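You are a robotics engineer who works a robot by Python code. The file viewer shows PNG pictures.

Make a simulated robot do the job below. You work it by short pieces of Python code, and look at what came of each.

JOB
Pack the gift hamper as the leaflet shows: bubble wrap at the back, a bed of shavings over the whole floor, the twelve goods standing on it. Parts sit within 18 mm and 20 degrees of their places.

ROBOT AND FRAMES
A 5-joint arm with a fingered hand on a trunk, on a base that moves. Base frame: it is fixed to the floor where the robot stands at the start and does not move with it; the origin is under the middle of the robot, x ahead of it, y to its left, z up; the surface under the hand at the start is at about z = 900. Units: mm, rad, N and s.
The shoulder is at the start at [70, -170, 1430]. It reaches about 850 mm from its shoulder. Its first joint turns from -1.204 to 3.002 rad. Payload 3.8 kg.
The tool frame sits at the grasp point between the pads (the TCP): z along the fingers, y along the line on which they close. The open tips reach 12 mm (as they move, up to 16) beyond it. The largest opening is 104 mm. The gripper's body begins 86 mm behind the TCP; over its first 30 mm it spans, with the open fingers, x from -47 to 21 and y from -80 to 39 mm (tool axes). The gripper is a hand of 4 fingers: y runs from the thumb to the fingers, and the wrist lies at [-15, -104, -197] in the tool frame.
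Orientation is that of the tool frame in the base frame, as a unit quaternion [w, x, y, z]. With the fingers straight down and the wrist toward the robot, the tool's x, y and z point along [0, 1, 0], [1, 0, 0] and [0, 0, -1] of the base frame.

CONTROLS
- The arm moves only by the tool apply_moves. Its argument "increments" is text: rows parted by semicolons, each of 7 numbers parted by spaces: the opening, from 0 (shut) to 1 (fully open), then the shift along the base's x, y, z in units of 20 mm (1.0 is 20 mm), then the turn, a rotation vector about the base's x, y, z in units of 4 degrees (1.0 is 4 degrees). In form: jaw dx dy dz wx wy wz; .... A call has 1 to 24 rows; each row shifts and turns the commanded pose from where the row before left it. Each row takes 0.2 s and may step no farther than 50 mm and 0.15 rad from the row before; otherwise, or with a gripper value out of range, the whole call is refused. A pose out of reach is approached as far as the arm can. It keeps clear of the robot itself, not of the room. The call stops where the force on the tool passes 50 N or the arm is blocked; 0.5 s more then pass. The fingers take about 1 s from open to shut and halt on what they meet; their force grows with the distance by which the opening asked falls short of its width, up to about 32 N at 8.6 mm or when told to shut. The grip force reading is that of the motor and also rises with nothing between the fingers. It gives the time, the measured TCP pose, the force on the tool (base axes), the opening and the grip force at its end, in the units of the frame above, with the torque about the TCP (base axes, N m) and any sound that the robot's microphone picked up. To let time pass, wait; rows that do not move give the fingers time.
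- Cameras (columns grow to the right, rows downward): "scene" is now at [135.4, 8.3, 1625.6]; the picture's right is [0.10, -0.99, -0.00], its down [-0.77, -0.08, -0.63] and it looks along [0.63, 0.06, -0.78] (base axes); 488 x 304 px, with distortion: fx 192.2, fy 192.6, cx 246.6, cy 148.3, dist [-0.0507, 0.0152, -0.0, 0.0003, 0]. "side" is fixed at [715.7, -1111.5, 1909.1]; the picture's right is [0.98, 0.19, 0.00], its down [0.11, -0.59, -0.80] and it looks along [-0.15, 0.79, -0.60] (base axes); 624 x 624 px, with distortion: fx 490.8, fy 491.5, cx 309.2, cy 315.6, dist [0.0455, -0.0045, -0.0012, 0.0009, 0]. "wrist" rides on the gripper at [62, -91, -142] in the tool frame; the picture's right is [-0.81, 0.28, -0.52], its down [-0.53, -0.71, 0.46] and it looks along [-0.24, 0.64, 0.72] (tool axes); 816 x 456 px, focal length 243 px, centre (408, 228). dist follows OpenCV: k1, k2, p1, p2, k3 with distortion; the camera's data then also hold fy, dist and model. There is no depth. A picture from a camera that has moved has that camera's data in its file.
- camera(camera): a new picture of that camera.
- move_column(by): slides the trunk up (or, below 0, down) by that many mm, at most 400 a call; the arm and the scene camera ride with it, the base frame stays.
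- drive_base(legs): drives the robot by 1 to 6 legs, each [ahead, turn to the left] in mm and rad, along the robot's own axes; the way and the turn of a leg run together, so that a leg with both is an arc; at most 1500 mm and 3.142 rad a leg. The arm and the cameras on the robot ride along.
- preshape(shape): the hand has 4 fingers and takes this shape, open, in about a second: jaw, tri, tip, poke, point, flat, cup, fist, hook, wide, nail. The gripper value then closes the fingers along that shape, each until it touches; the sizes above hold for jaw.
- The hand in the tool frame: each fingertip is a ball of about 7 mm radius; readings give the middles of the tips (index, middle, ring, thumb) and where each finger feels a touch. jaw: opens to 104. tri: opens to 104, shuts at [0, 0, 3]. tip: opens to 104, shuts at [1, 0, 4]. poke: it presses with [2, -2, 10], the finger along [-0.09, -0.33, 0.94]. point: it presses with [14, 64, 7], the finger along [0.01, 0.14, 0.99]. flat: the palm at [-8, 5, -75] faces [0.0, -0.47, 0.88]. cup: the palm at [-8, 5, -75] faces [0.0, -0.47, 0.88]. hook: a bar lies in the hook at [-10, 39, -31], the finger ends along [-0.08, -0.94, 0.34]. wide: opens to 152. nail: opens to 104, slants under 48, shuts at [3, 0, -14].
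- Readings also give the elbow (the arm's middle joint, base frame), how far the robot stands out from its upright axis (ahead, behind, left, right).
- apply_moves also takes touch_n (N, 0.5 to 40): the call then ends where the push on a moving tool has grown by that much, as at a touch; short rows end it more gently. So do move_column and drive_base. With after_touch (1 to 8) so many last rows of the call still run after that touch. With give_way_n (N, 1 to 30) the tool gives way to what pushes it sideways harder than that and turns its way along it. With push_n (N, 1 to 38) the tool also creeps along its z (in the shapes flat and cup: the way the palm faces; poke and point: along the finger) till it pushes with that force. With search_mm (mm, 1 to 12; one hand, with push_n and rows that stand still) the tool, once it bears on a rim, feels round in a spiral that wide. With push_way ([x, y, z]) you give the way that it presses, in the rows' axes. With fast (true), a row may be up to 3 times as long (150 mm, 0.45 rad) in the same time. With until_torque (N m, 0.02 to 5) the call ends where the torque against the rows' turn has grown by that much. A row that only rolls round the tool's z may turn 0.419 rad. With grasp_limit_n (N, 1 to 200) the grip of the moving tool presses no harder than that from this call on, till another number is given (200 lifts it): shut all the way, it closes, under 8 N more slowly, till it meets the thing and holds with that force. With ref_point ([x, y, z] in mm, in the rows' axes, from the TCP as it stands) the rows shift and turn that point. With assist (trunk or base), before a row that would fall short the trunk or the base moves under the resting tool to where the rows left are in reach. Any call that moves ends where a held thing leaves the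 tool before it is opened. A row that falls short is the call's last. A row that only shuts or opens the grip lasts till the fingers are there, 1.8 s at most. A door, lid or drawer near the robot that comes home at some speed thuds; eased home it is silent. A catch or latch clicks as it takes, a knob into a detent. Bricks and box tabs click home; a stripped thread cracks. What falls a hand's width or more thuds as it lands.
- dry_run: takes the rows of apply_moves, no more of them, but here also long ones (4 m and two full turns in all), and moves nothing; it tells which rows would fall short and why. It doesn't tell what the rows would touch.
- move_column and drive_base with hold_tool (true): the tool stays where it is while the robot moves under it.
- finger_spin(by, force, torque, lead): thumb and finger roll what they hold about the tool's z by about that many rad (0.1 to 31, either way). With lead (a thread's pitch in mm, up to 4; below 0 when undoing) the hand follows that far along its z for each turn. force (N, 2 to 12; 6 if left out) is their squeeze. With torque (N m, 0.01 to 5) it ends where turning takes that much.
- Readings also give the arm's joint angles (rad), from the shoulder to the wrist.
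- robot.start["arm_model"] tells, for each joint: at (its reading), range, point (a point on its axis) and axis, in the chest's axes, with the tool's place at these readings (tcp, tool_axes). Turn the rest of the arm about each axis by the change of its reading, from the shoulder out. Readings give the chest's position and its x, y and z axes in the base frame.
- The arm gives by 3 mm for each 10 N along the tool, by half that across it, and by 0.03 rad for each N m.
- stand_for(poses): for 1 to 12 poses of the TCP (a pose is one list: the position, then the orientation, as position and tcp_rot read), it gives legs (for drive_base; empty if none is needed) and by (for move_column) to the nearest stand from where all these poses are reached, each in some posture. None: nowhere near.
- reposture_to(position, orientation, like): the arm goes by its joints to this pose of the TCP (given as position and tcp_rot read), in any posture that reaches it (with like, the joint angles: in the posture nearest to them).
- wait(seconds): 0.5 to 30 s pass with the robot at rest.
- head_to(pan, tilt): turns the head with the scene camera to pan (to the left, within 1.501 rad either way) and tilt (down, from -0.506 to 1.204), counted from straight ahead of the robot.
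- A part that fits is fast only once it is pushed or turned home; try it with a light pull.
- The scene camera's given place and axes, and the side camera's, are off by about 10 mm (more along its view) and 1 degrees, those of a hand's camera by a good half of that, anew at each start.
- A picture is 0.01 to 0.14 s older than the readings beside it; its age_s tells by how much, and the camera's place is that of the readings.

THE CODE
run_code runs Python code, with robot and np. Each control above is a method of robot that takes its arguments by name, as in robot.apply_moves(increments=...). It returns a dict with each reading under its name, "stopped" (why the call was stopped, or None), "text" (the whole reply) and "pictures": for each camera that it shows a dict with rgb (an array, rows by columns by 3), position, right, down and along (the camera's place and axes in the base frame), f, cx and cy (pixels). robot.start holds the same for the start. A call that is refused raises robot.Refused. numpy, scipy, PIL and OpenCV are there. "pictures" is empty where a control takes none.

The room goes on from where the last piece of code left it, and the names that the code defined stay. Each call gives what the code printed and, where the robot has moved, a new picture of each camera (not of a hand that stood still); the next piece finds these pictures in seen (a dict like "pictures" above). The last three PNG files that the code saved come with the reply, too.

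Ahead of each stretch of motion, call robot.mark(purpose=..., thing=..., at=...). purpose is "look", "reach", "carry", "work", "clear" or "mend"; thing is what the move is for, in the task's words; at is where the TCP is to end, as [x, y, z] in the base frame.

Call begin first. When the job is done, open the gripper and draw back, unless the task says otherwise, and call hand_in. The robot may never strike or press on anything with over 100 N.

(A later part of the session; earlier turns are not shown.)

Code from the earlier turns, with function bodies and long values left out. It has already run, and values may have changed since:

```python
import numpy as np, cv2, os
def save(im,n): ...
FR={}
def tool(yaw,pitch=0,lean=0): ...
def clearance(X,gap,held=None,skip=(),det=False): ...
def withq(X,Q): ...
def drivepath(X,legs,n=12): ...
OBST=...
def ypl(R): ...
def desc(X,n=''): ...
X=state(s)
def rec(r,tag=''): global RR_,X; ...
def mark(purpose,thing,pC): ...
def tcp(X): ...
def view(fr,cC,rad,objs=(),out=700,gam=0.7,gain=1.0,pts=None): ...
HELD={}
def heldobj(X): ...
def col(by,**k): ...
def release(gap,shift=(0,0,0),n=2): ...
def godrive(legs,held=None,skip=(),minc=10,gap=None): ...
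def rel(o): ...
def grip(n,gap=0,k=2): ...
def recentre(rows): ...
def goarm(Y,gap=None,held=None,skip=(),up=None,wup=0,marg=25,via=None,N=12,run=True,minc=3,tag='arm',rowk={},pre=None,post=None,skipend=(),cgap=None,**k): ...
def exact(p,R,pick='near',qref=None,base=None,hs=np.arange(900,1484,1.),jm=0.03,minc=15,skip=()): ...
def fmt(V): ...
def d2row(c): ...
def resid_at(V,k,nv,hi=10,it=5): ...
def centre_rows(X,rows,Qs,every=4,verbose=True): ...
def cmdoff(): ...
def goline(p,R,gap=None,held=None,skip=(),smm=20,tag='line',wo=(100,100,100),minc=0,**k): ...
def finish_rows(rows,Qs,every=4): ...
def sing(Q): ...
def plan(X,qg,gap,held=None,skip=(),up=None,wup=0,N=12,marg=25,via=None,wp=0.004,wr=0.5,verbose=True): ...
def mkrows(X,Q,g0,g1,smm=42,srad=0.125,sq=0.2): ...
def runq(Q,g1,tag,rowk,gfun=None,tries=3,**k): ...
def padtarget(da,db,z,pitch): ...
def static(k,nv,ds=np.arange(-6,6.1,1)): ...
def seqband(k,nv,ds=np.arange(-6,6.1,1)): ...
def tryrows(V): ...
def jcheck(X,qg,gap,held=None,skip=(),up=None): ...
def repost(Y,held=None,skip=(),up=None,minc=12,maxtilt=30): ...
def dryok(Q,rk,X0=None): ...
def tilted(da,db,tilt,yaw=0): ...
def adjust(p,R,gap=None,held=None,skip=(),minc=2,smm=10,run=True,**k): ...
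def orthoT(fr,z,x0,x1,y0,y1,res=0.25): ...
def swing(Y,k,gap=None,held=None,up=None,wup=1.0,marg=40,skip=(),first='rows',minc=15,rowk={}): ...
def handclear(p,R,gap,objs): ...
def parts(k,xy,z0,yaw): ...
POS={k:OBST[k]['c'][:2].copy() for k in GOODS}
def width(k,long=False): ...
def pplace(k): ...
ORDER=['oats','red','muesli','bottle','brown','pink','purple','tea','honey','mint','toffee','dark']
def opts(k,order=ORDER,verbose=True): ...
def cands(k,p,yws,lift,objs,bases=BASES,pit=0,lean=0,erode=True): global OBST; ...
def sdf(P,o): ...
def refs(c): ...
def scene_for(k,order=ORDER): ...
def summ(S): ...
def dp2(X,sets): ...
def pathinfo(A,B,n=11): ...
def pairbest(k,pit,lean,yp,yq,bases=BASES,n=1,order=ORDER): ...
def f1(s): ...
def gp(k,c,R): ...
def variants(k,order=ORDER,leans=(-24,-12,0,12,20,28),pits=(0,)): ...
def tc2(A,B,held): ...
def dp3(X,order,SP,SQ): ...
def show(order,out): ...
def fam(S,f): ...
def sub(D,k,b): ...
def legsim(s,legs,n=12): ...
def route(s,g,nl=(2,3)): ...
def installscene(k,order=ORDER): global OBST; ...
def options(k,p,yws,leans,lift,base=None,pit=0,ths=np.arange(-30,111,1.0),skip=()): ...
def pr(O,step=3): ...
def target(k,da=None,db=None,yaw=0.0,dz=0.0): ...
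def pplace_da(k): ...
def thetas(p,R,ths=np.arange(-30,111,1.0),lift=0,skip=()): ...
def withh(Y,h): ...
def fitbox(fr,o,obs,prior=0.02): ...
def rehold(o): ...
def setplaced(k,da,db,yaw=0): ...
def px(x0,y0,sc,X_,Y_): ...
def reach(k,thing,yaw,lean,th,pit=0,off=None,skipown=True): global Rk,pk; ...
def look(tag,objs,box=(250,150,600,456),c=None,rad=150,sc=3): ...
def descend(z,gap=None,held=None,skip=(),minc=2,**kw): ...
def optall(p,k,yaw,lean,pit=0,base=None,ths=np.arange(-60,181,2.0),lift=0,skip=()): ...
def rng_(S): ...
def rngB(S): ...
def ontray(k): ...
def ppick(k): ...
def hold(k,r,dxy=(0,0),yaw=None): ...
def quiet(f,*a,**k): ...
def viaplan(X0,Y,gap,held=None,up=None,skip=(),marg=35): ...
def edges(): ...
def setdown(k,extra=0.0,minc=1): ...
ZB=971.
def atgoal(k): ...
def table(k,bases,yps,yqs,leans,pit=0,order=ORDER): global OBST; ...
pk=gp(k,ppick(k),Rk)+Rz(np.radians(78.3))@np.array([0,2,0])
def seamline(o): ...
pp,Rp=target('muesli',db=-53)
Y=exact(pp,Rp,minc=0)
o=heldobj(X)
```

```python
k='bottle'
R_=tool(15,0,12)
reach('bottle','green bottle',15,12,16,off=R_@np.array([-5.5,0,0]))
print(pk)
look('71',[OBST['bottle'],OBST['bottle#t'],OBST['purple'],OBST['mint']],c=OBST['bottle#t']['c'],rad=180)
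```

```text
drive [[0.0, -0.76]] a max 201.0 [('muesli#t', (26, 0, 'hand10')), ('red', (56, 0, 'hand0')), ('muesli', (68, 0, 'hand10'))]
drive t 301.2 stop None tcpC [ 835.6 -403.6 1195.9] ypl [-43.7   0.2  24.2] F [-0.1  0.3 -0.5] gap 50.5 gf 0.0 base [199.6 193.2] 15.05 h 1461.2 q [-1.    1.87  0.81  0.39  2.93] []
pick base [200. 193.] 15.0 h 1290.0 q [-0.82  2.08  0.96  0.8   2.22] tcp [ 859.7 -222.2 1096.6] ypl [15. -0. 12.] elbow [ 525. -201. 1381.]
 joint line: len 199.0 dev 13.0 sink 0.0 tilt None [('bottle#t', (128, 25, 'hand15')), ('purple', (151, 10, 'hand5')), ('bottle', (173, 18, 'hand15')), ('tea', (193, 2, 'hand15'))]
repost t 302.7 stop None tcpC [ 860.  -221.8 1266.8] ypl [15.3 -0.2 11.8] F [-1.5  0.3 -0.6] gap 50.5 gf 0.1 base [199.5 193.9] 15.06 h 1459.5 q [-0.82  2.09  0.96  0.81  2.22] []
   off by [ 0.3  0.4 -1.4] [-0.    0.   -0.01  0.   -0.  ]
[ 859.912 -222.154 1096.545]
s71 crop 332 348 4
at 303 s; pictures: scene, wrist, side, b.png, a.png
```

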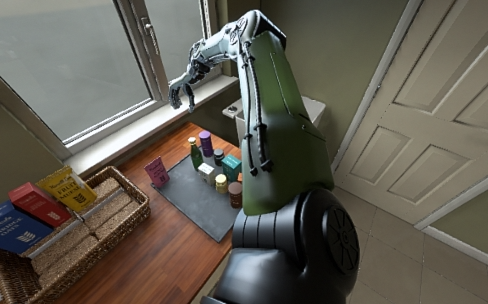

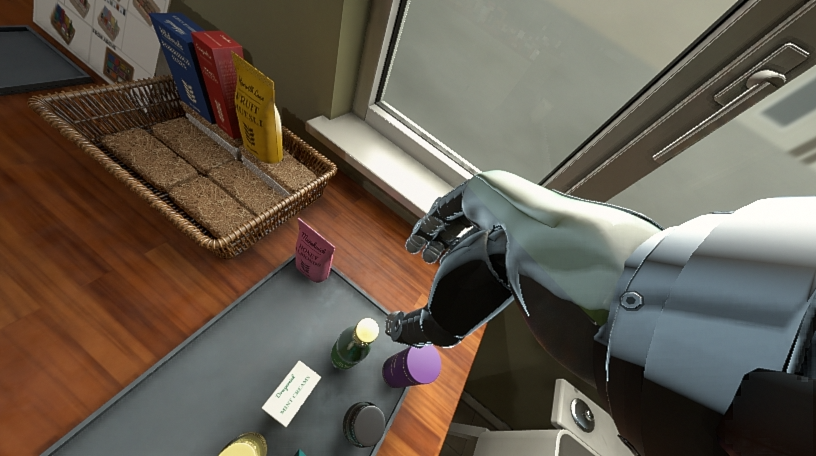

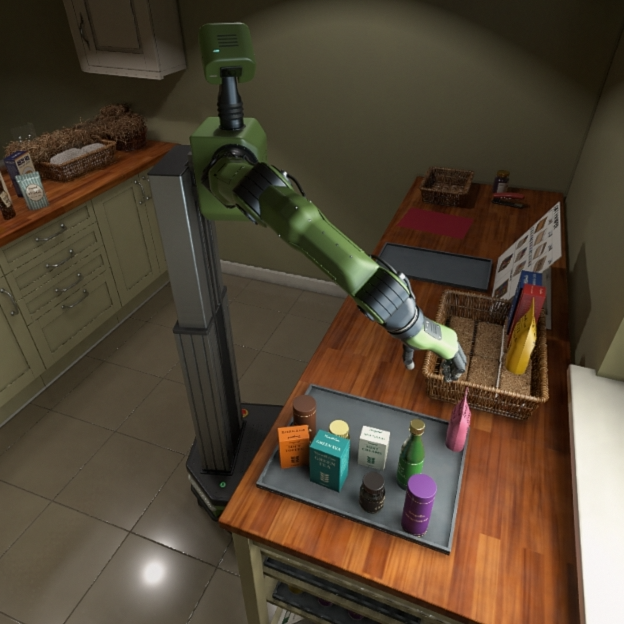

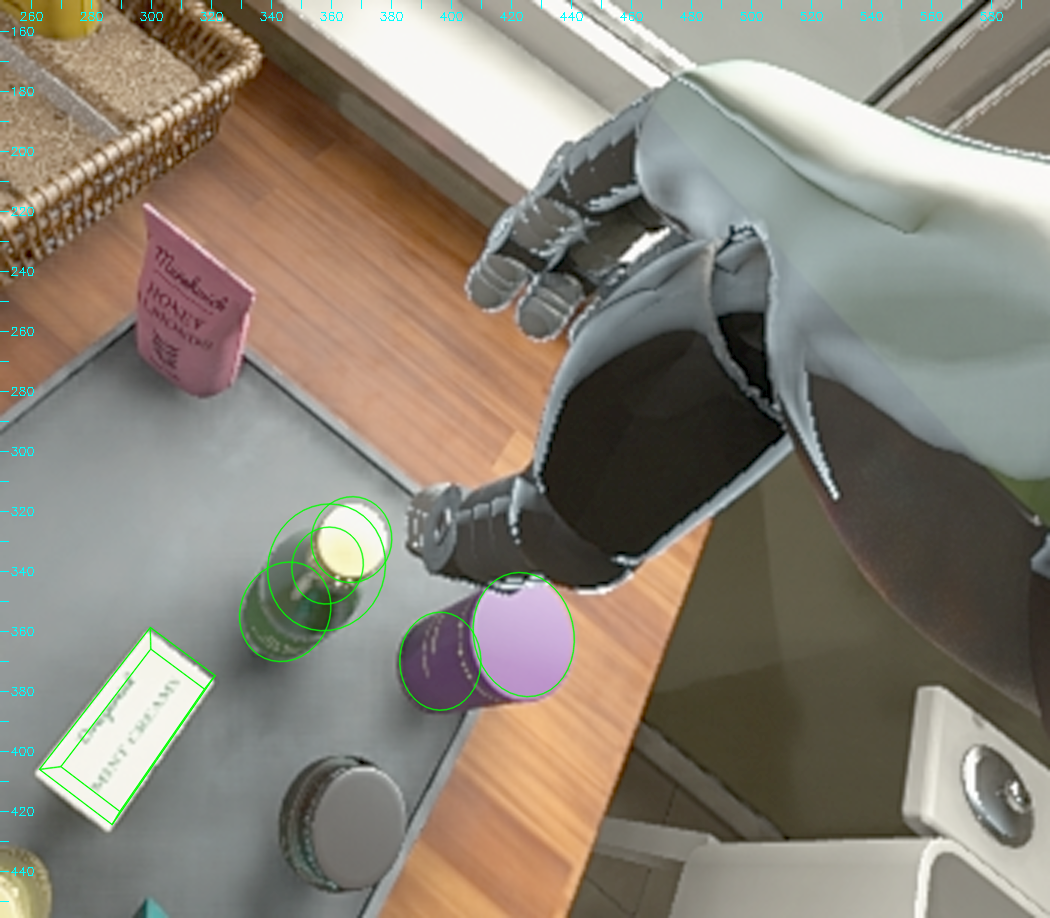

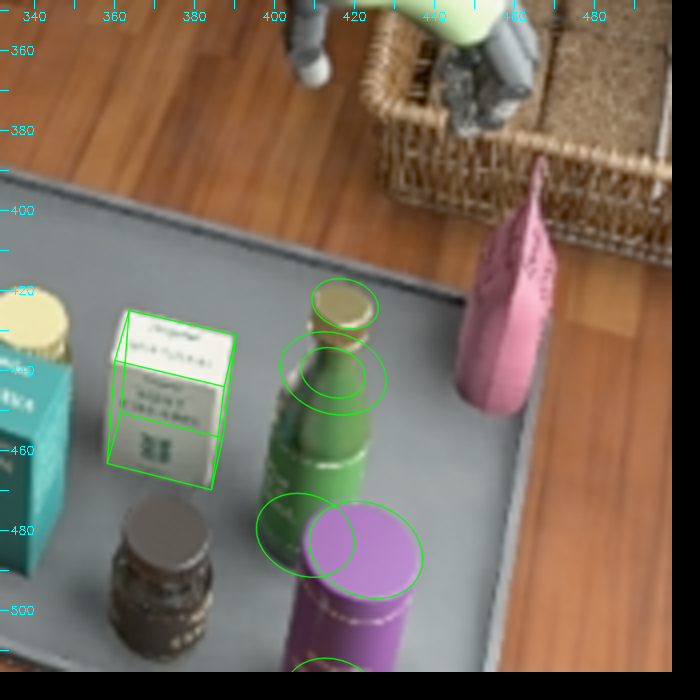

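```python
descend(pk[2]-1,skip=('bottle','bottle#t'))
look('72',[OBST['bottle#t']],c=OBST['bottle#t']['c'],rad=120,box=(320,200,520,400),sc=5)
```

```text
down [('purple', (64, 13, 'hand10')), ('mint', (90, 13, 'hand15')), ('dark#t', (110, 13, 'hand15')), ('pink#t', (114, 13, 'hand1'))]
col t 305.3 stop None tcpC [ 860.1 -222.6 1097.8] ypl [15.1 -0.1 11.8] F [-0.  -0.3  0.5] gap 50.5 gf 0.0 base [199.6 193.6] 15.07 h 1291.2 q [-0.82  2.08  0.96  0.8   2.22] []
s72 crop 360 376 6
at 305 s; pictures: scene, wrist, side, b.png, a.png
```

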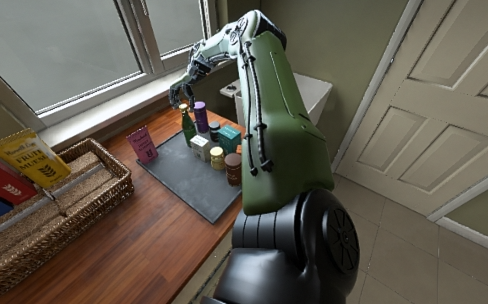

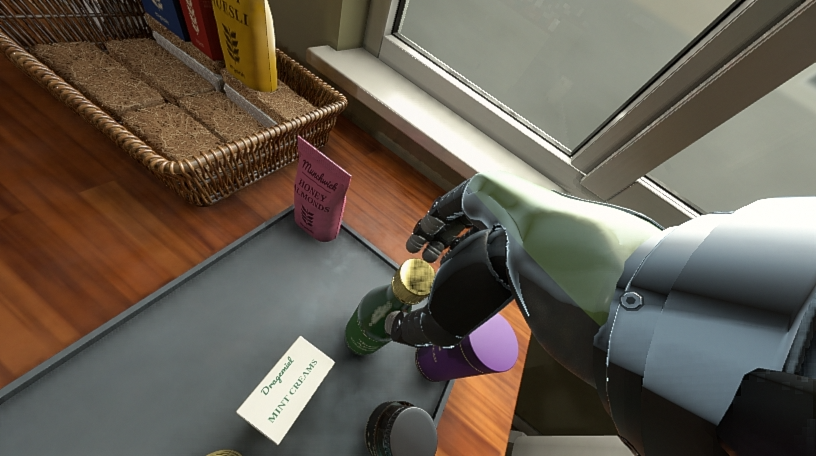

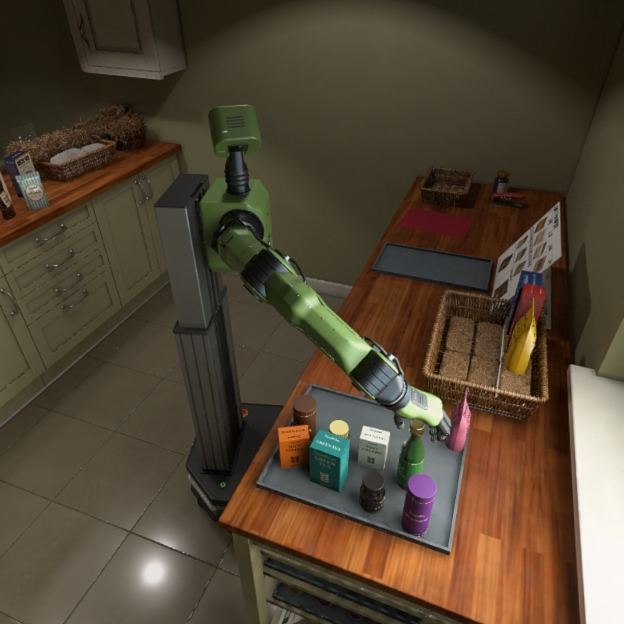

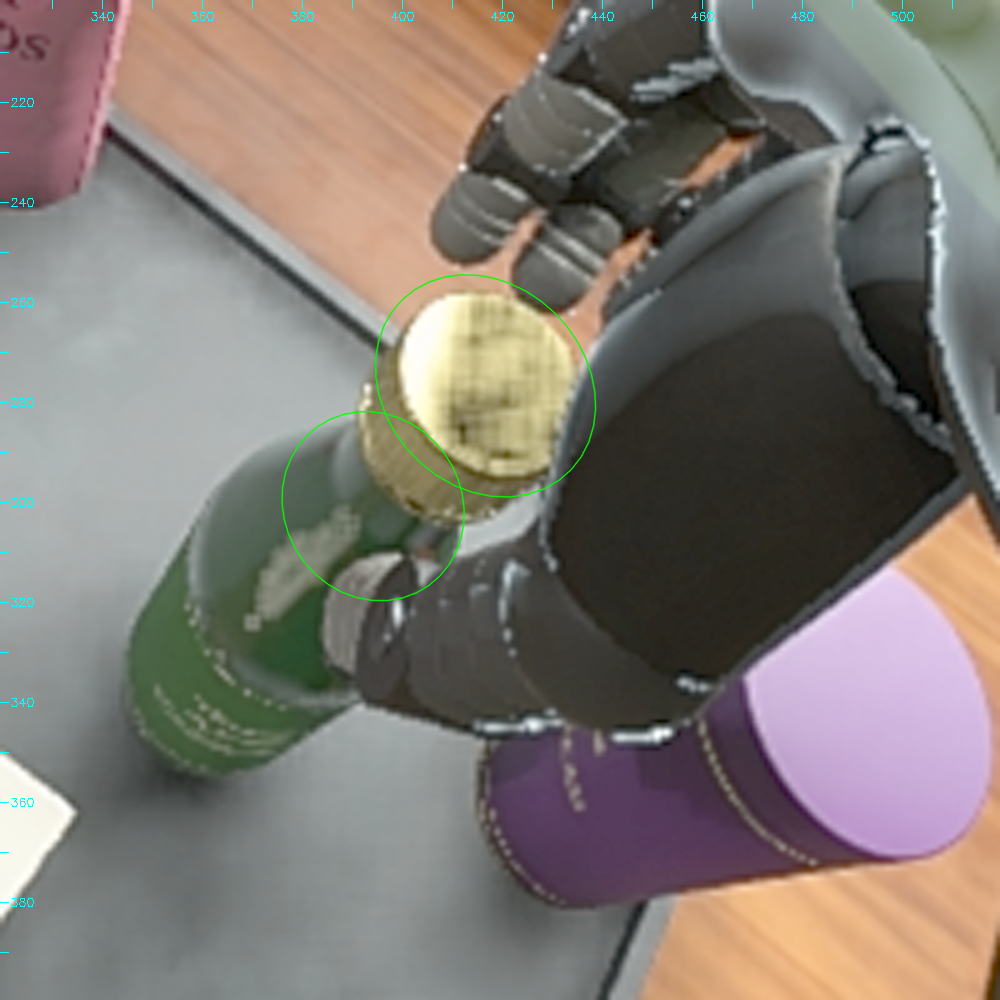

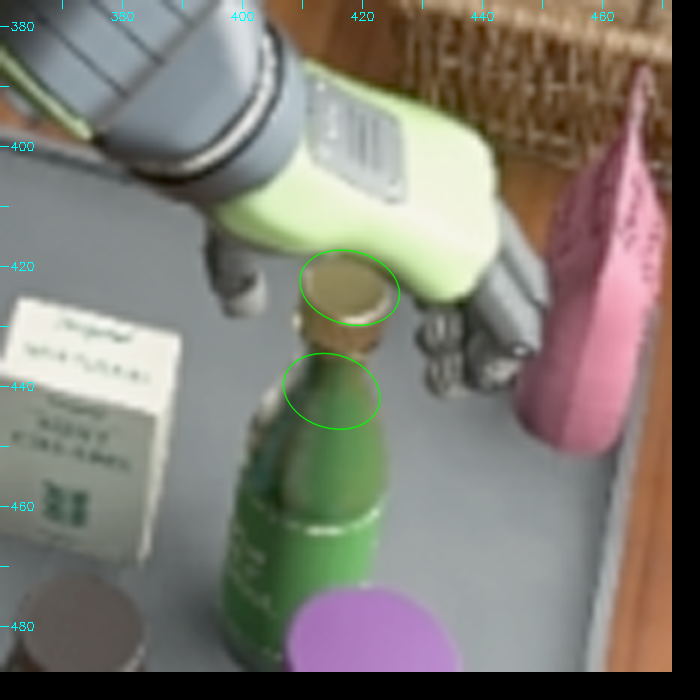

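```python
r=grip(18)
print([l for l in r['text'].split('\n') if 'fingertips' in l])
look('73',[OBST['bottle#t'],OBST['bottle']],c=OBST['bottle#t']['c'],rad=160,box=(320,200,520,400),sc=5)
```

```text
grip t 307.4 stop None tcpC [ 860.7 -223.1 1096.4] ypl [15.1 -0.1 11.8] F [-0.   0.1  0.3] gap 22.1 gf 14.3 base [199.9 193. ] 15.07 h 1290.2 q [-0.82  2.08  0.96  0.8   2.22] ['mean force: [0.17, 0.09, 0.23]', 'touch: [[4.1, 12.9, 4.6], [-8.9, 13.8, 3.8], -, [-1.1, -14.1, 2.4]]', "joints allow a turn about the tool's z of: [0.0, 0.0]"]
['fingertips: [[5.9, 16.9, 4.2], [-11.4, 19.2, 4.4], [-28.5, 12.1, -0.1], [0.3, -18.2, 2.5]]']
s73 crop 342 358 4
at 307 s; pictures: scene, wrist, side, b.png, a.png
```

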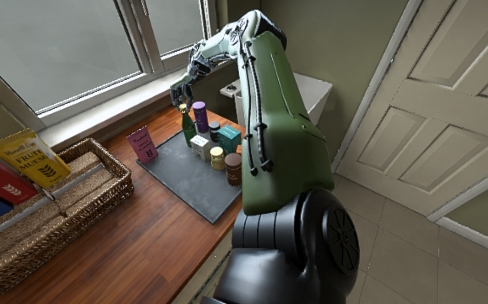

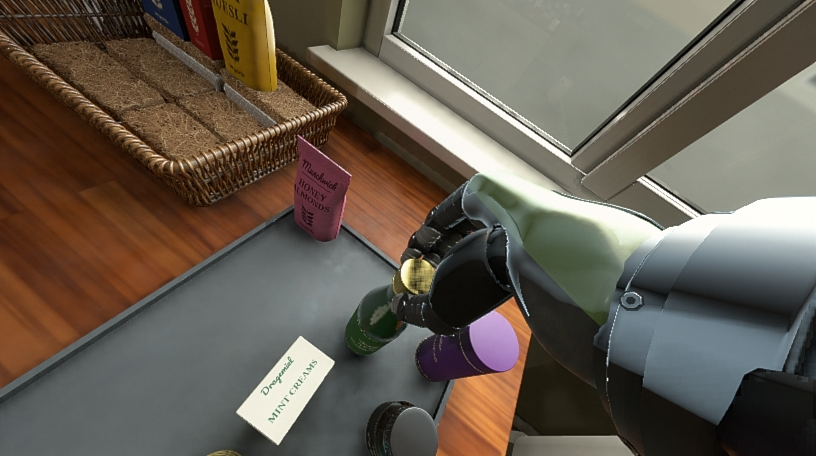

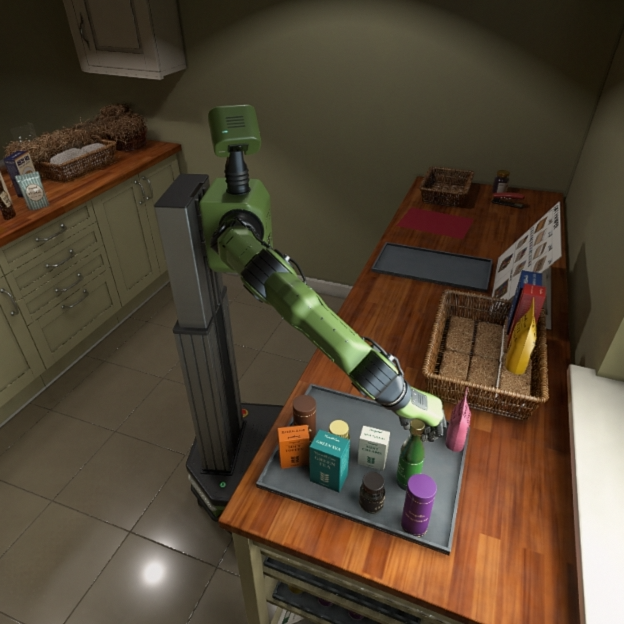

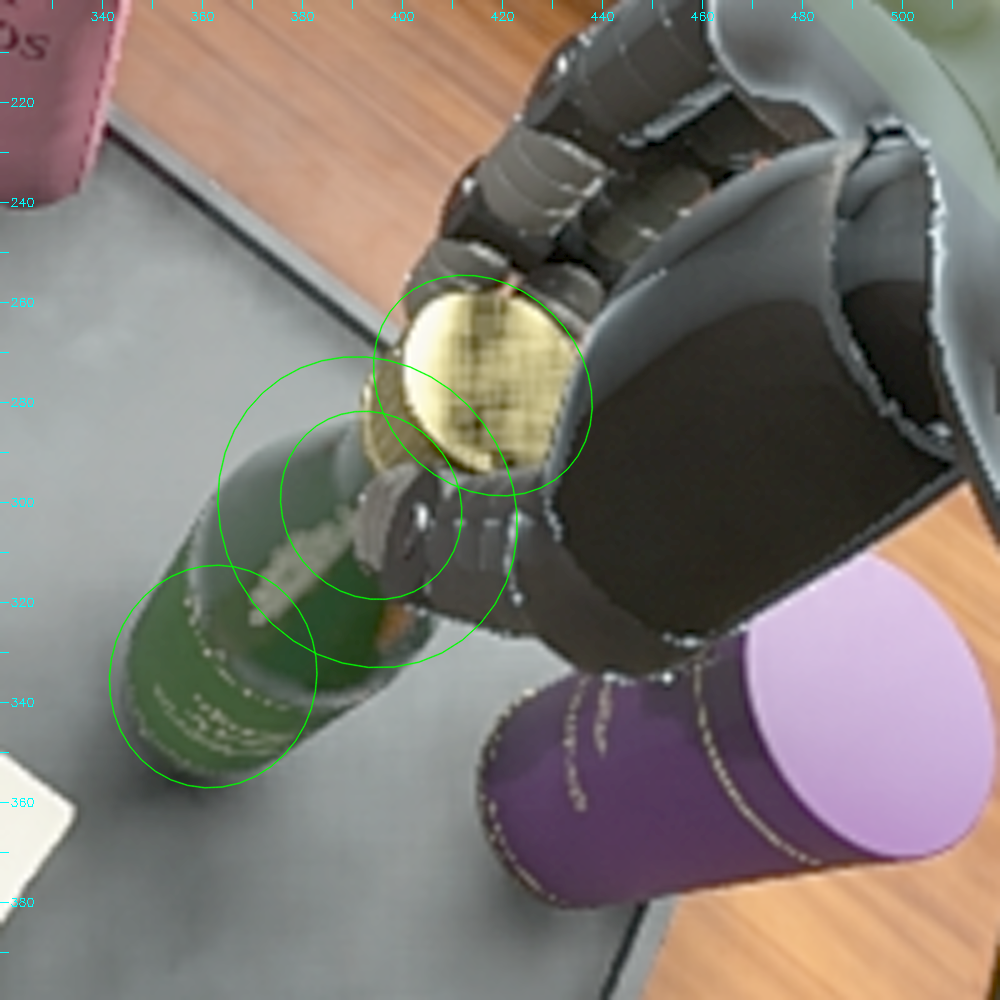

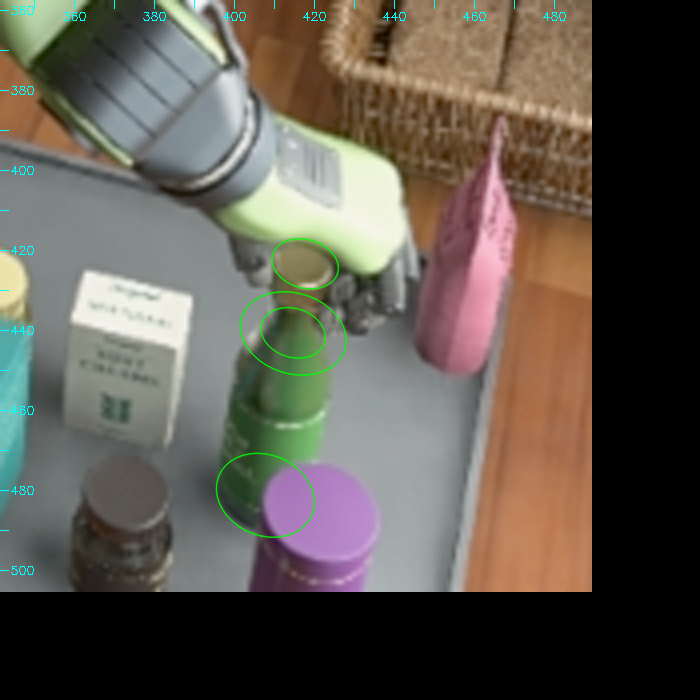

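```python
hold('bottle',r,yaw=0);edges()
pp,Rp=target('bottle',db=-141,yaw=-5);print(pp,ypl(Rp))
mark('carry','green bottle',pp)
r=col(175)
o=heldobj(X)
look('74',[o],c=o['c'],rad=200,box=(320,200,520,400),sc=5)
for yw in (-8,-5,-2):
    p1,R1=target('bottle',db=-141,yaw=yw);S=thetas(p1,R1);print(yw,np.degrees(S[[0,-1],2]).round(),S[[0,len(S)//2,-1],3:].round(2))
```

```text
width 27.4 mid -0.4
model offset along the closing line -0.3
held bottle [-19.   -0.4  88.3] 7
[1070.826  125.239 1160.4  ] [10.649 -0.089 11.717]
col t 309.9 stop None tcpC [ 860.9 -224.3 1272. ] ypl [15.1 -0.1 12.1] F [-0.1 -0.3 -4.7] gap 19.8 gf 17.9 base [201.2 192. ] 15.07 h 1463.6 q [-0.82  2.08  0.95  0.81  2.22] ['touch: [[3.9, 12.9, 4.3], [-9.3, 13.2, 3.6], -, [-0.5, -13.9, 2.6]]']
s74 crop 323 298 3
-8 [39. 75.] [[1270.76   -1.1     2.37    0.47    0.85    2.94]
 [1439.05   -1.11    1.85    0.66    0.53    2.71]
 [1465.26   -1.06    1.48    0.35    0.7     2.59]]
-5 [42. 68.] [[1255.94   -1.08    2.3     0.4     0.94    2.87]
 [1411.01   -1.08    1.92    0.64    0.6     2.69]
 [1452.97   -1.07    1.62    0.48    0.66    2.58]]
-2 [46. 69.] [[1306.41   -1.05    2.18    0.52    0.83    2.76]
 [1408.63   -1.06    1.85    0.58    0.67    2.61]
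 [1436.27   -1.05    1.61    0.4     0.76    2.53]]
at 310 s; pictures: scene, wrist, side, b.png, a.png
```

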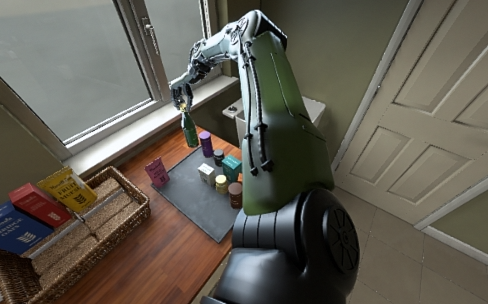

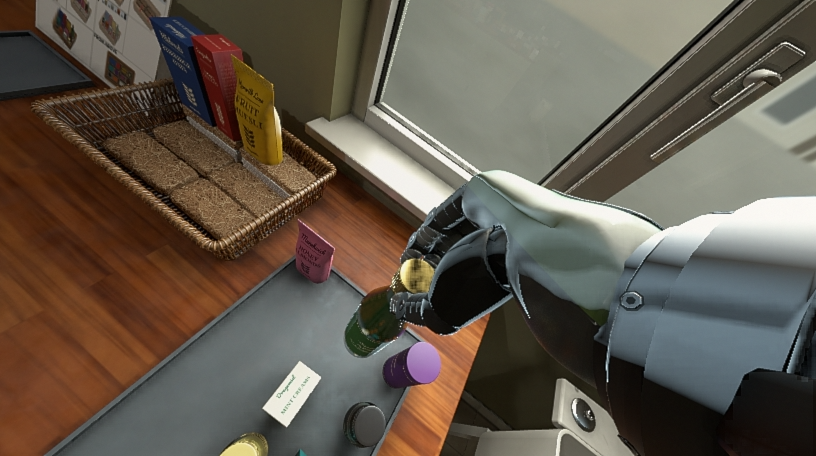

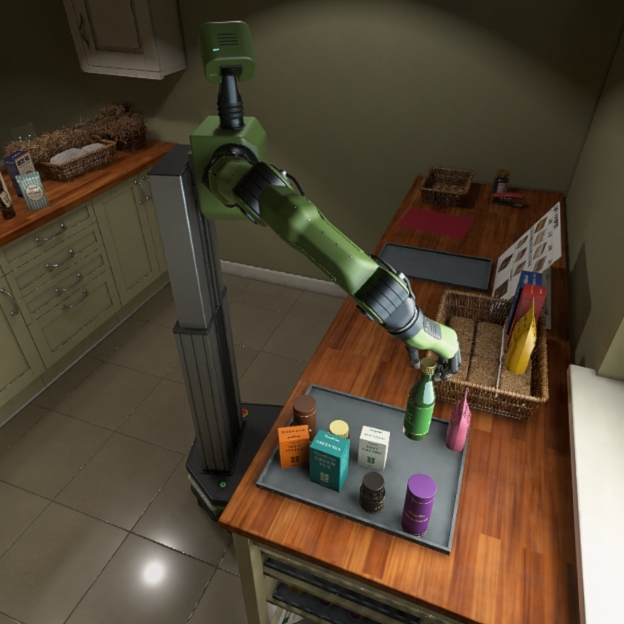

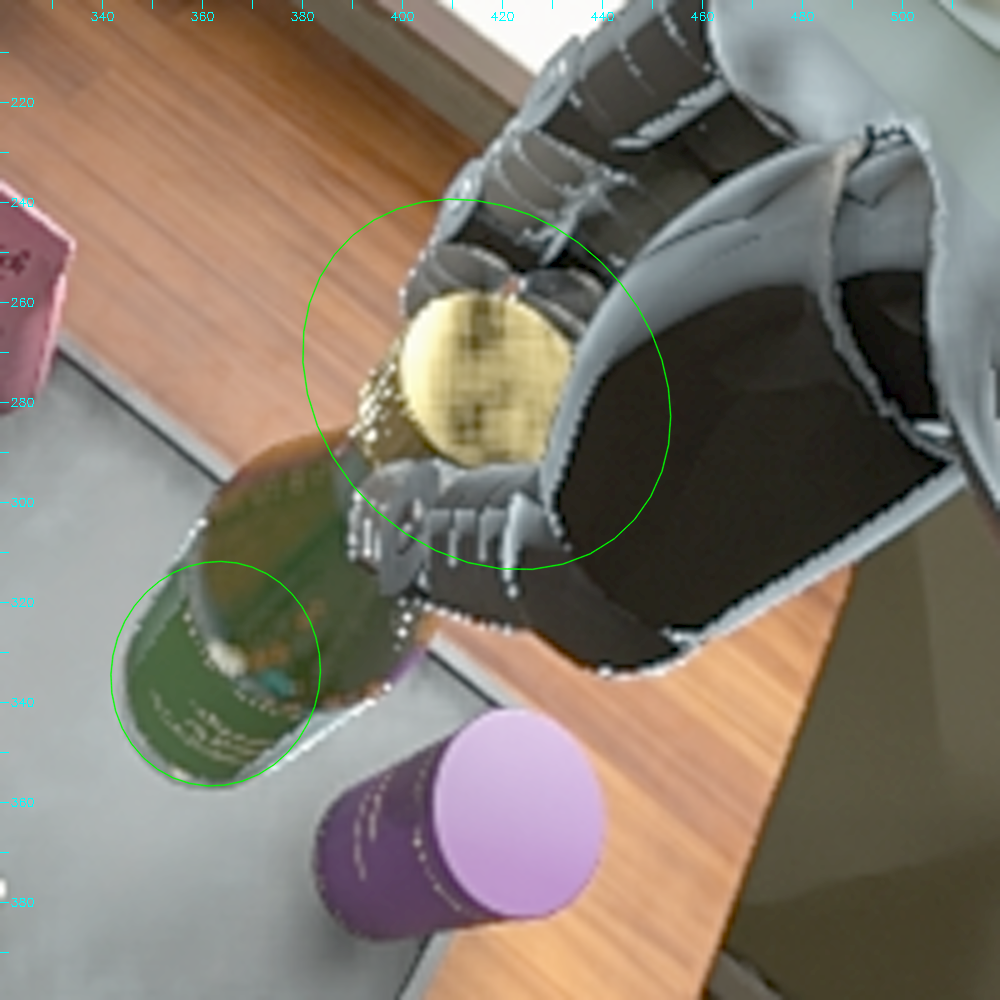

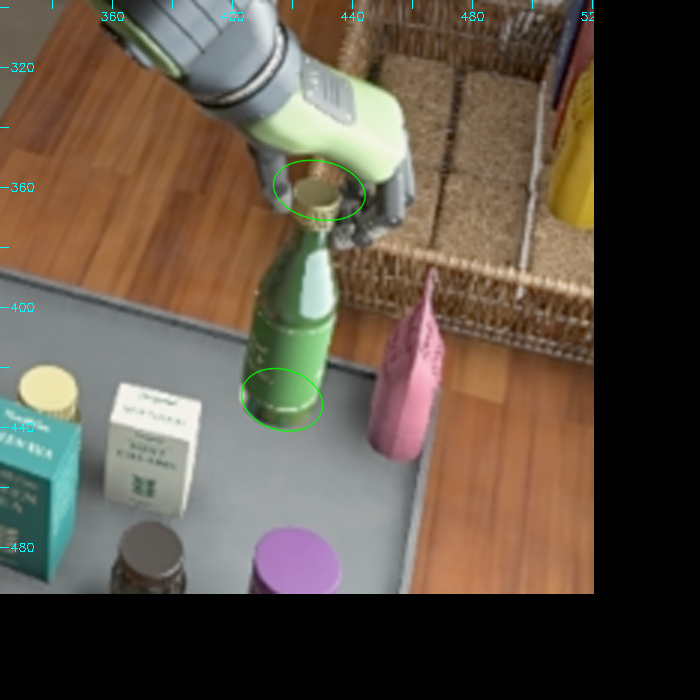

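```python
def trial(p,R,ths,qref=np.array([-1,2,.7,.6,2.5]),held=True):
    H=HELD['S'] if held else None;up=HELD['up'] if held else None;g=RR_['finger_gap']
    for th in ths:
        Xt=X.copy();Xt[2]=np.radians(th)
        Y=exact(p,R,qref=qref,base=Xt[:3],minc=3)
        if Y is None: print(th,None);continue
        print(th,Y[3:].round(2),tcp(Xt).round(),tcp(withq(Xt,Y[4:])[0]).round(),'drive',clearance(drivepath(X,[[0,np.radians(th)-X[2]]]),g,H,(),True)[:1])
        jcheck(Xt,Y[4:],g,H,(),up)
pp,Rp=target('bottle',db=-141,yaw=-5)
trial(pp,Rp,(43,45,47,49,51))
```

```text
43 [1305.62   -1.07    2.25    0.55    0.78    2.84] [ 979.  133. 1272.] [1071.  125. 1318.] drive [('pink#t', (24, 6, 'held'))]
 joint line: len 106.0 dev 10.0 sink 0.0 tilt 2.0 [('muesli#t', (11, 49, 'held')), ('muesli', (21, 34, 'held')), ('basket#r', (89, 2, 'held')), ('basket#R', (94, 1, 'held'))]
45 [1335.09   -1.08    2.19    0.61    0.71    2.81] [ 981.  160. 1272.] [1071.  125. 1289.] drive [('pink#t', (24, 5, 'held'))]
 joint line: len 99.0 dev 6.0 sink 0.0 tilt 1.9 [('muesli', (7, 32, 'held')), ('muesli#t', (9, 37, 'held')), ('basket#r', (94, 25, 'held')), ('basket#R', (98, 25, 'held'))]
47 [1356.07   -1.08    2.14    0.63    0.67    2.78] [ 981.  188. 1272.] [1071.  125. 1268.] drive [('pink#t', (24, 5, 'held'))]
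 joint line: len 110.0 dev 5.0 sink 3.0 tilt 1.8 [('muesli', (-5, 30, 'held')), ('muesli#t', (-1, 34, 'held')), ('red', (77, 0, 'held')), ('basket#f', (79, 49, 'held'))]
49 [1373.06   -1.08    2.08    0.65    0.64    2.76] [ 981.  215. 1272.] [1071.  125. 1251.] drive [('pink#t', (24, 5, 'held'))]
 joint line: len 129.0 dev 6.0 sink 0.0 tilt 1.8 [('muesli', (-17, 32, 'held')), ('muesli#t', (-10, 35, 'held')), ('red', (57, 0, 'held')), ('basket#f', (63, 49, 'held'))]
51 [1387.49   -1.08    2.03    0.65    0.62    2.73] [ 980.  242. 1272.] [1071.  125. 1237.] drive [('pink#t', (24, 5, 'held'))]
 joint line: len 153.0 dev 8.0 sink 0.0 tilt 1.7 [('muesli', (-24, 35, 'held')), ('muesli#t', (-17, 36, 'held')), ('red', (41, 6, 'held')), ('basket#f', (51, 49, 'held'))]
at 310 s; pictures: none, as the robot has not moved
```

```python
godrive([[0,np.radians(43)-X[2]]],held=HELD['S'])
Y=exact(pp,Rp,qref=np.array([-1.07,2.2,.6,.7,2.8]),minc=3);desc(Y,'over')
repost(Y,held=HELD['S'],up=HELD['up'],minc=6)
o=heldobj(X);print(rel(o))
foot=dict(k='c',c=np.r_[o['c'][:2],ZB+1],h=np.array([28,28,1]),R=np.eye(3))
look('75',[o,foot,OBST['muesli']],c=foot['c']+[0,0,120],rad=240)
```

```text
drive [[0.0, 0.49]] a max 201.0 [('pink#t', (24, 6, 'held')), ('muesli', (45, 12, 'held')), ('muesli#t', (55, 12, 'held'))]
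drive t 311.9 stop None tcpC [ 978.4  136.1 1270.9] ypl [43.3 -0.1 12.1] F [ 0.8 -0.2 -4.3] gap 19.7 gf 18.1 base [199.7 193.1] 43.11 h 1461.5 q [-0.82  2.08  0.95  0.81  2.22] ['touch: [[3.8, 12.7, 4.1], [-8.9, 13.7, 4.0], -, [-0.7, -13.8, 2.8]]']
over base [200. 193.] 43.1 h 1293.0 q [-1.08  2.26  0.5   0.83  2.84] tcp [1070.7  125.2 1160.5] ypl [10.7 -0.1 11.7] elbow [ 694.   65. 1369.]
 joint line: len 113.0 dev 11.0 sink 0.0 tilt 2.0 [('muesli#t', (11, 49, 'held')), ('muesli', (22, 32, 'held')), ('basket#r', (90, 1, 'held')), ('basket#R', (94, 0, 'held'))]
repost t 314.0 stop None tcpC [1070.5  125.7 1328.6] ypl [10.7 -0.1 11.7] F [ 0.6 -0.5 -4.3] gap 19.7 gf 17.9 base [199.8 194.7] 43.09 h 1461.3 q [-1.08  2.26  0.5   0.83  2.84] ['touch: [[4.1, 12.6, 4.1], [-9.3, 14.6, 3.9], -, [-1.5, -14.0, 2.8]]']
   off by [-0.2  0.6 -0.4] [ 0. -0.  0. -0. -0.]
(array([  82.6, -140.5, 1238.2]), array([ 0. ,  0. , -4.9]))
s75 crop 432 254 3
at 314 s; pictures: scene, wrist, side, b.png, a.png
```

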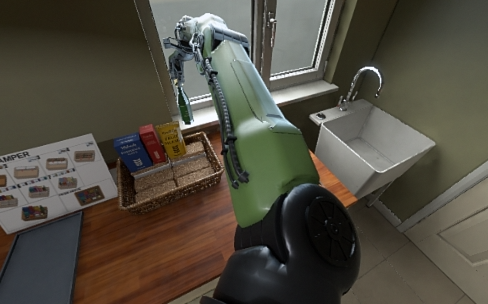

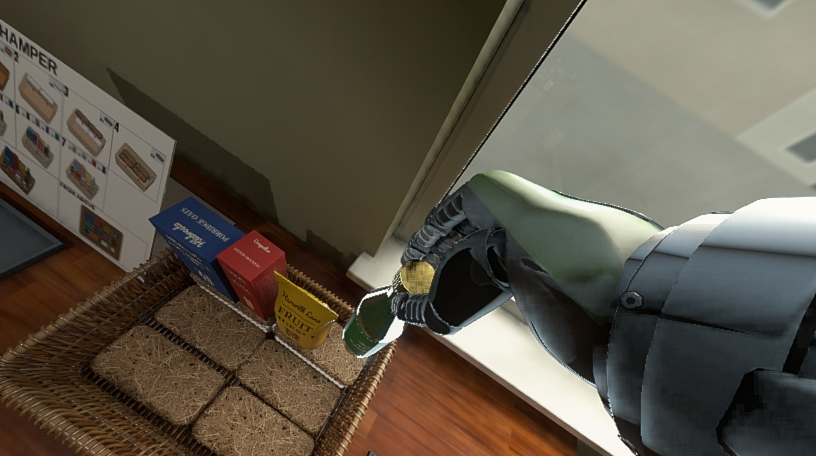

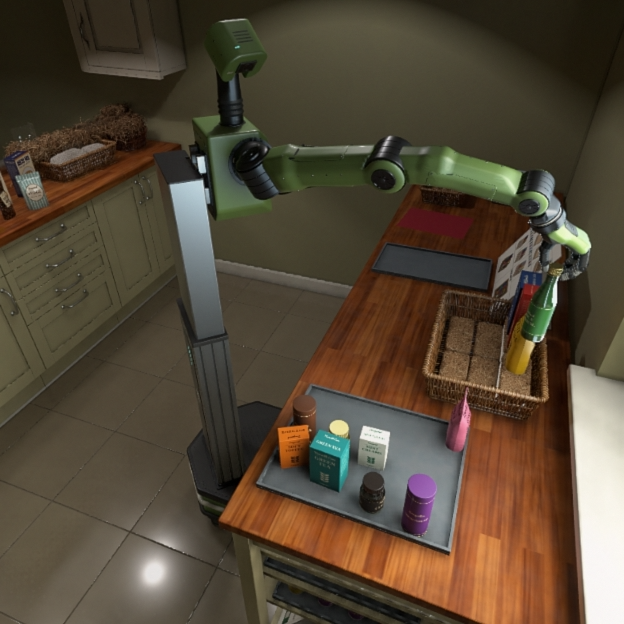

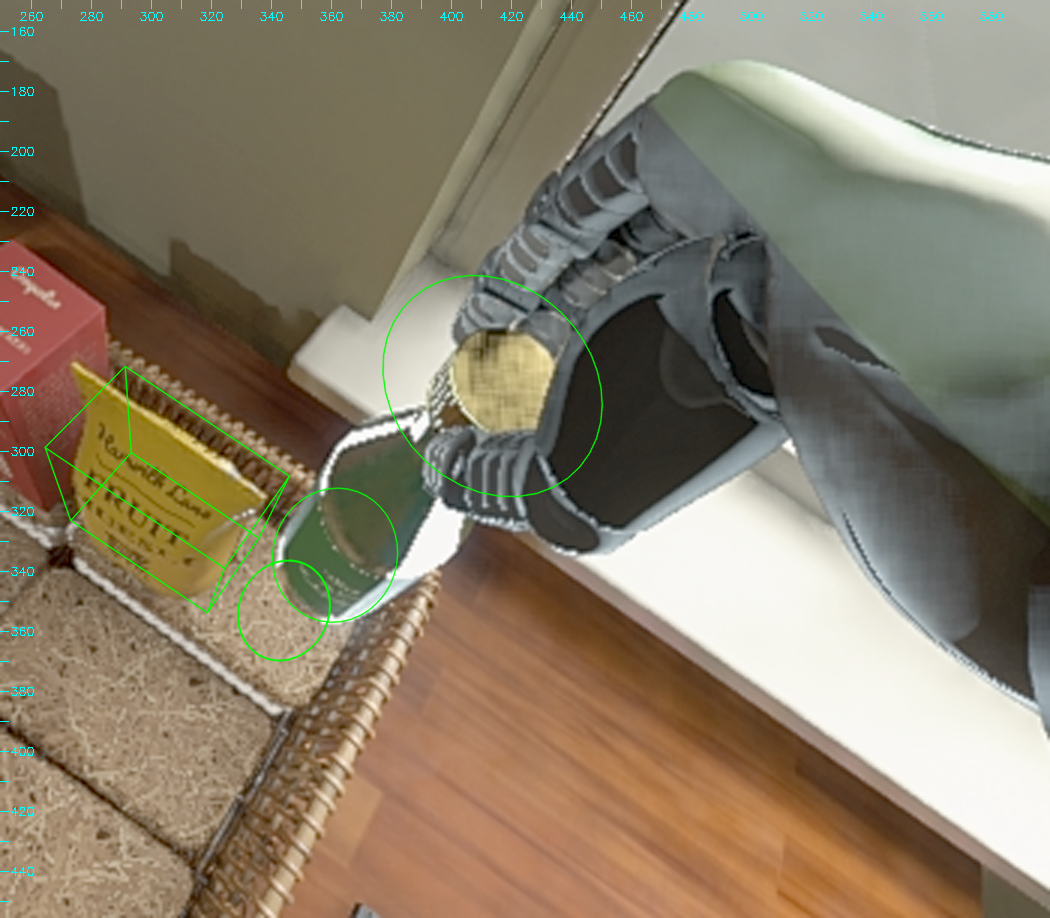

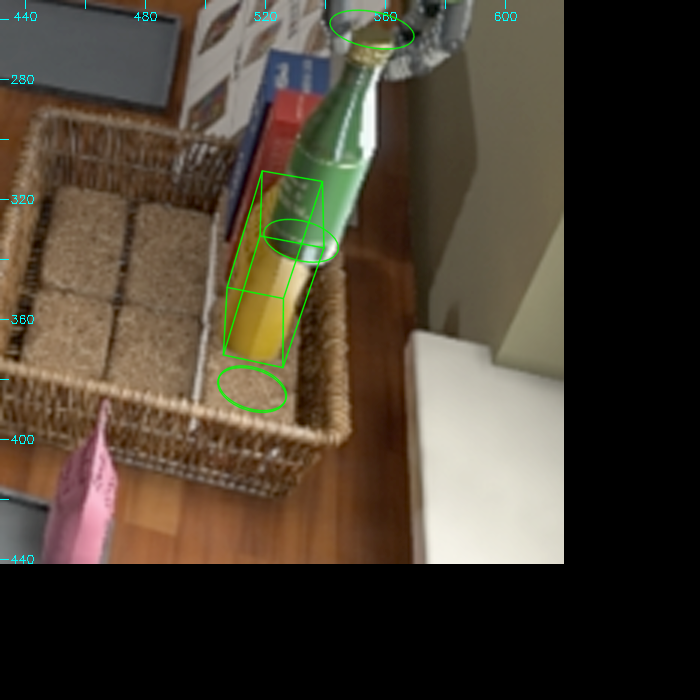

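```python
r=setdown('bottle',extra=0.5)
o=heldobj(X)
look('76',[o,OBST['muesli']],c=o['c'],rad=200)
```

```text
down [('muesli', (10, 4, 'held')), ('muesli#t', (10, 1, 'held')), ('bw1', (18, 13, 'held')), ('basket#F', (24, 13, 'held'))]
col t 316.5 stop None tcpC [1071.1  126.7 1162.1] ypl [10.7 -0.  11.6] F [ 0.4  0.3 -1.9] gap 19.8 gf 18.1 base [200.4 194.8] 43.09 h 1295.0 q [-1.08  2.26  0.5   0.83  2.84] ['touch: [[3.3, 13.0, 3.8], [-9.7, 13.9, 3.7], -, [-0.7, -13.8, 2.3]]']
bottom 972.7 (array([  83.3, -139.8, 1071.7]), array([-0.1, -0. , -4.8])) Fz -1.9
s76 crop 447 276 4
at 317 s; pictures: scene, wrist, side, b.png, a.png
```

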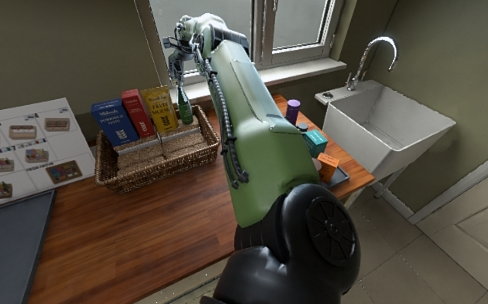

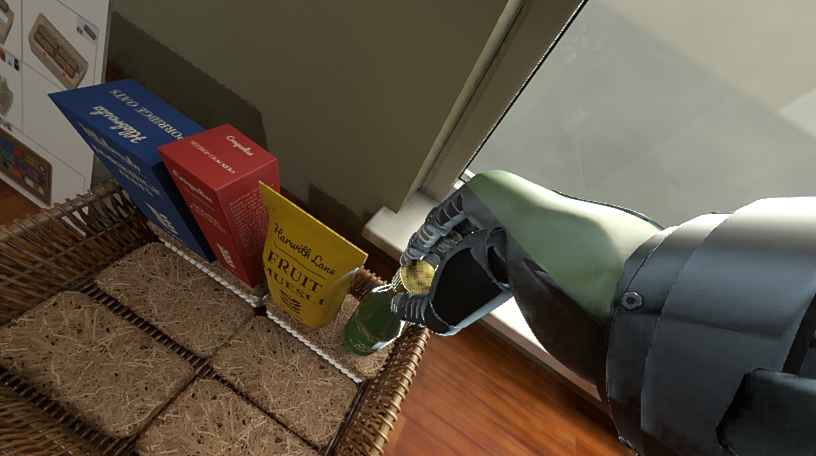

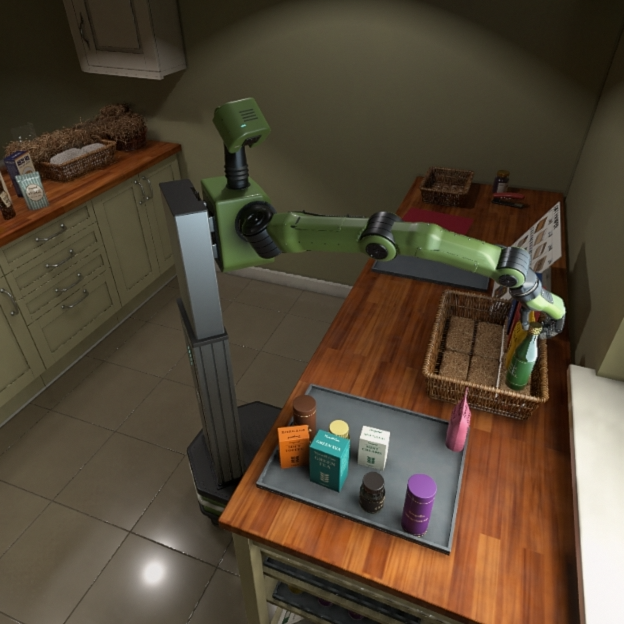

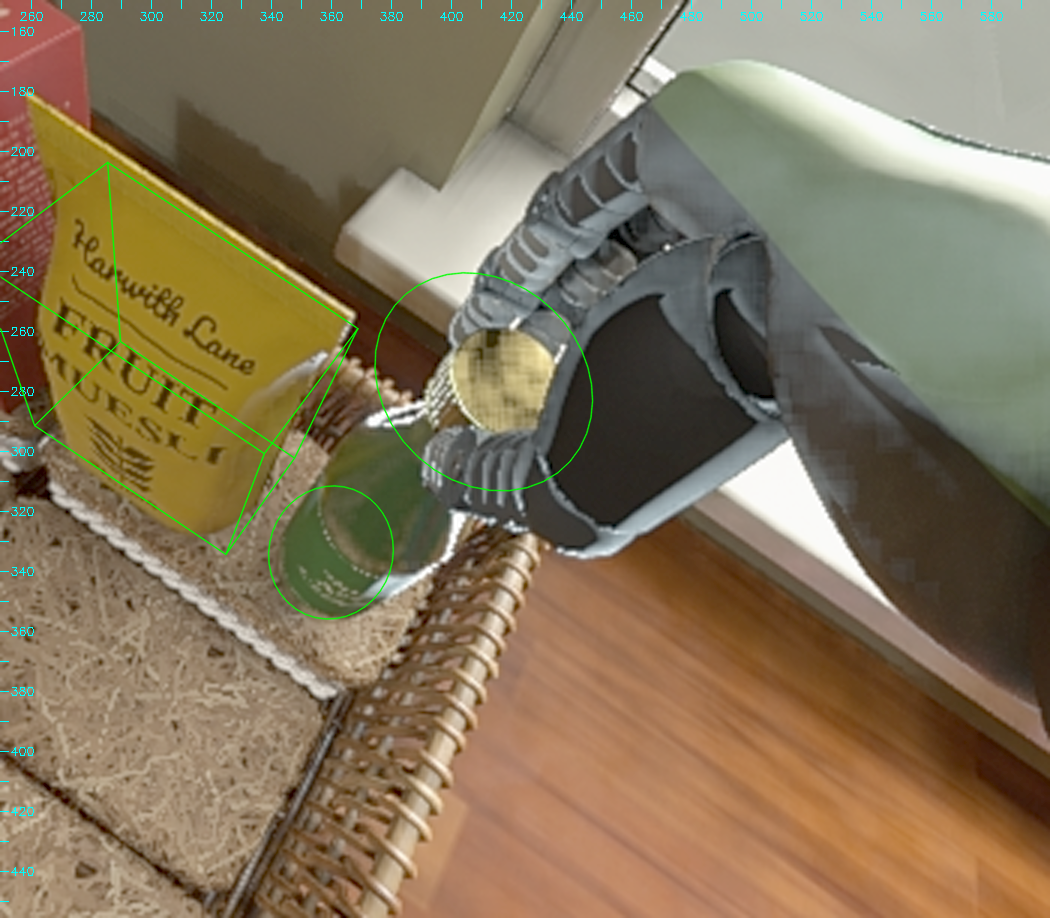

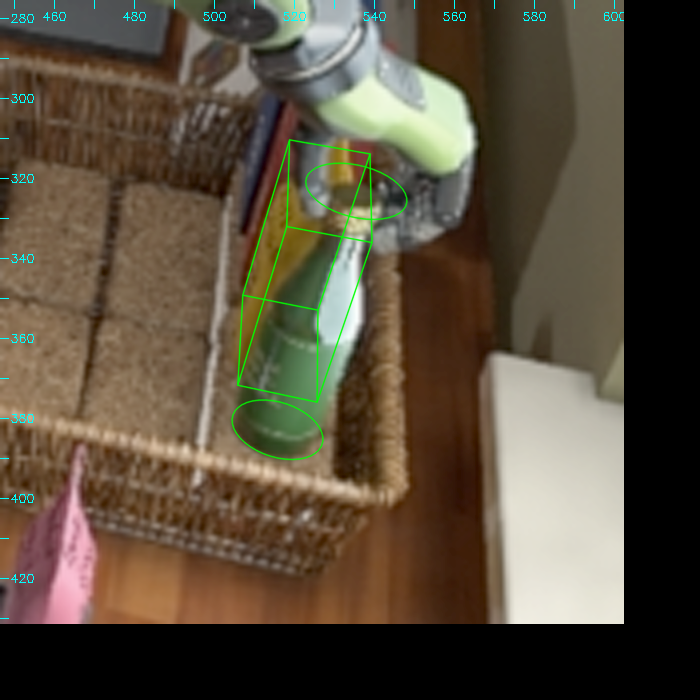

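```python
for g in (45,60,75): print(g,clearance(np.array([X,withh(X,X[3]+30)]),g,None,(),True)[:3])
setplaced('bottle',83,-140,0)
table('brown',[(X[0],X[1])],[30,45,60,75],[45,60,75,90],[-6,0,6])
```

```text
45 [('muesli#t', (22, 0, 'hand0')), ('muesli', (50, 0, 'hand0')), ('wall', (101, 0, 'hand7'))]
60 [('muesli#t', (26, 0, 'hand0')), ('muesli', (51, 0, 'hand0')), ('wall', (97, 0, 'hand7'))]
75 [('muesli#t', (30, 0, 'hand0')), ('muesli', (52, 0, 'hand0')), ('wall', (93, 0, 'hand7'))]
brown lean -6 pit 0 clear pick [19.3, 28.2, 27.3, 16.5] place [5.2, 10.2, 20.1, 28.9]
    b (np.float64(200.35828031998665), np.float64(194.81087307502656)) pick 30:-18..-6 45:-17..-6 60:-14..-5 75:-13..-4 | place 45:29..54 60:35..58 75:41..68 90:49..65
brown lean 0 pit 0 clear pick [17.3, 27.3, 26.1, 15.6] place [5.1, 7.0, 15.4, 19.9]
    b (np.float64(200.35828031998665), np.float64(194.81087307502656)) pick 30:-18..-6 45:-16..-5 60:-14..-4 75:-12..-2 | place 45:33..57 60:39..61 75:47..71 90:-
brown lean 6 pit 0 clear pick [15.5, 26.1, 24.8, 14.7] place [2.0, 3.5, 6.2, 8.8]
    b (np.float64(200.35828031998665), np.float64(194.81087307502656)) pick 30:-17..-5 45:-14..-4 60:-12..-2 75:-11..-1 | place 45:37..59 60:44..73 75:- 90:-
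at 317 s; pictures: none, as the robot has not moved
```

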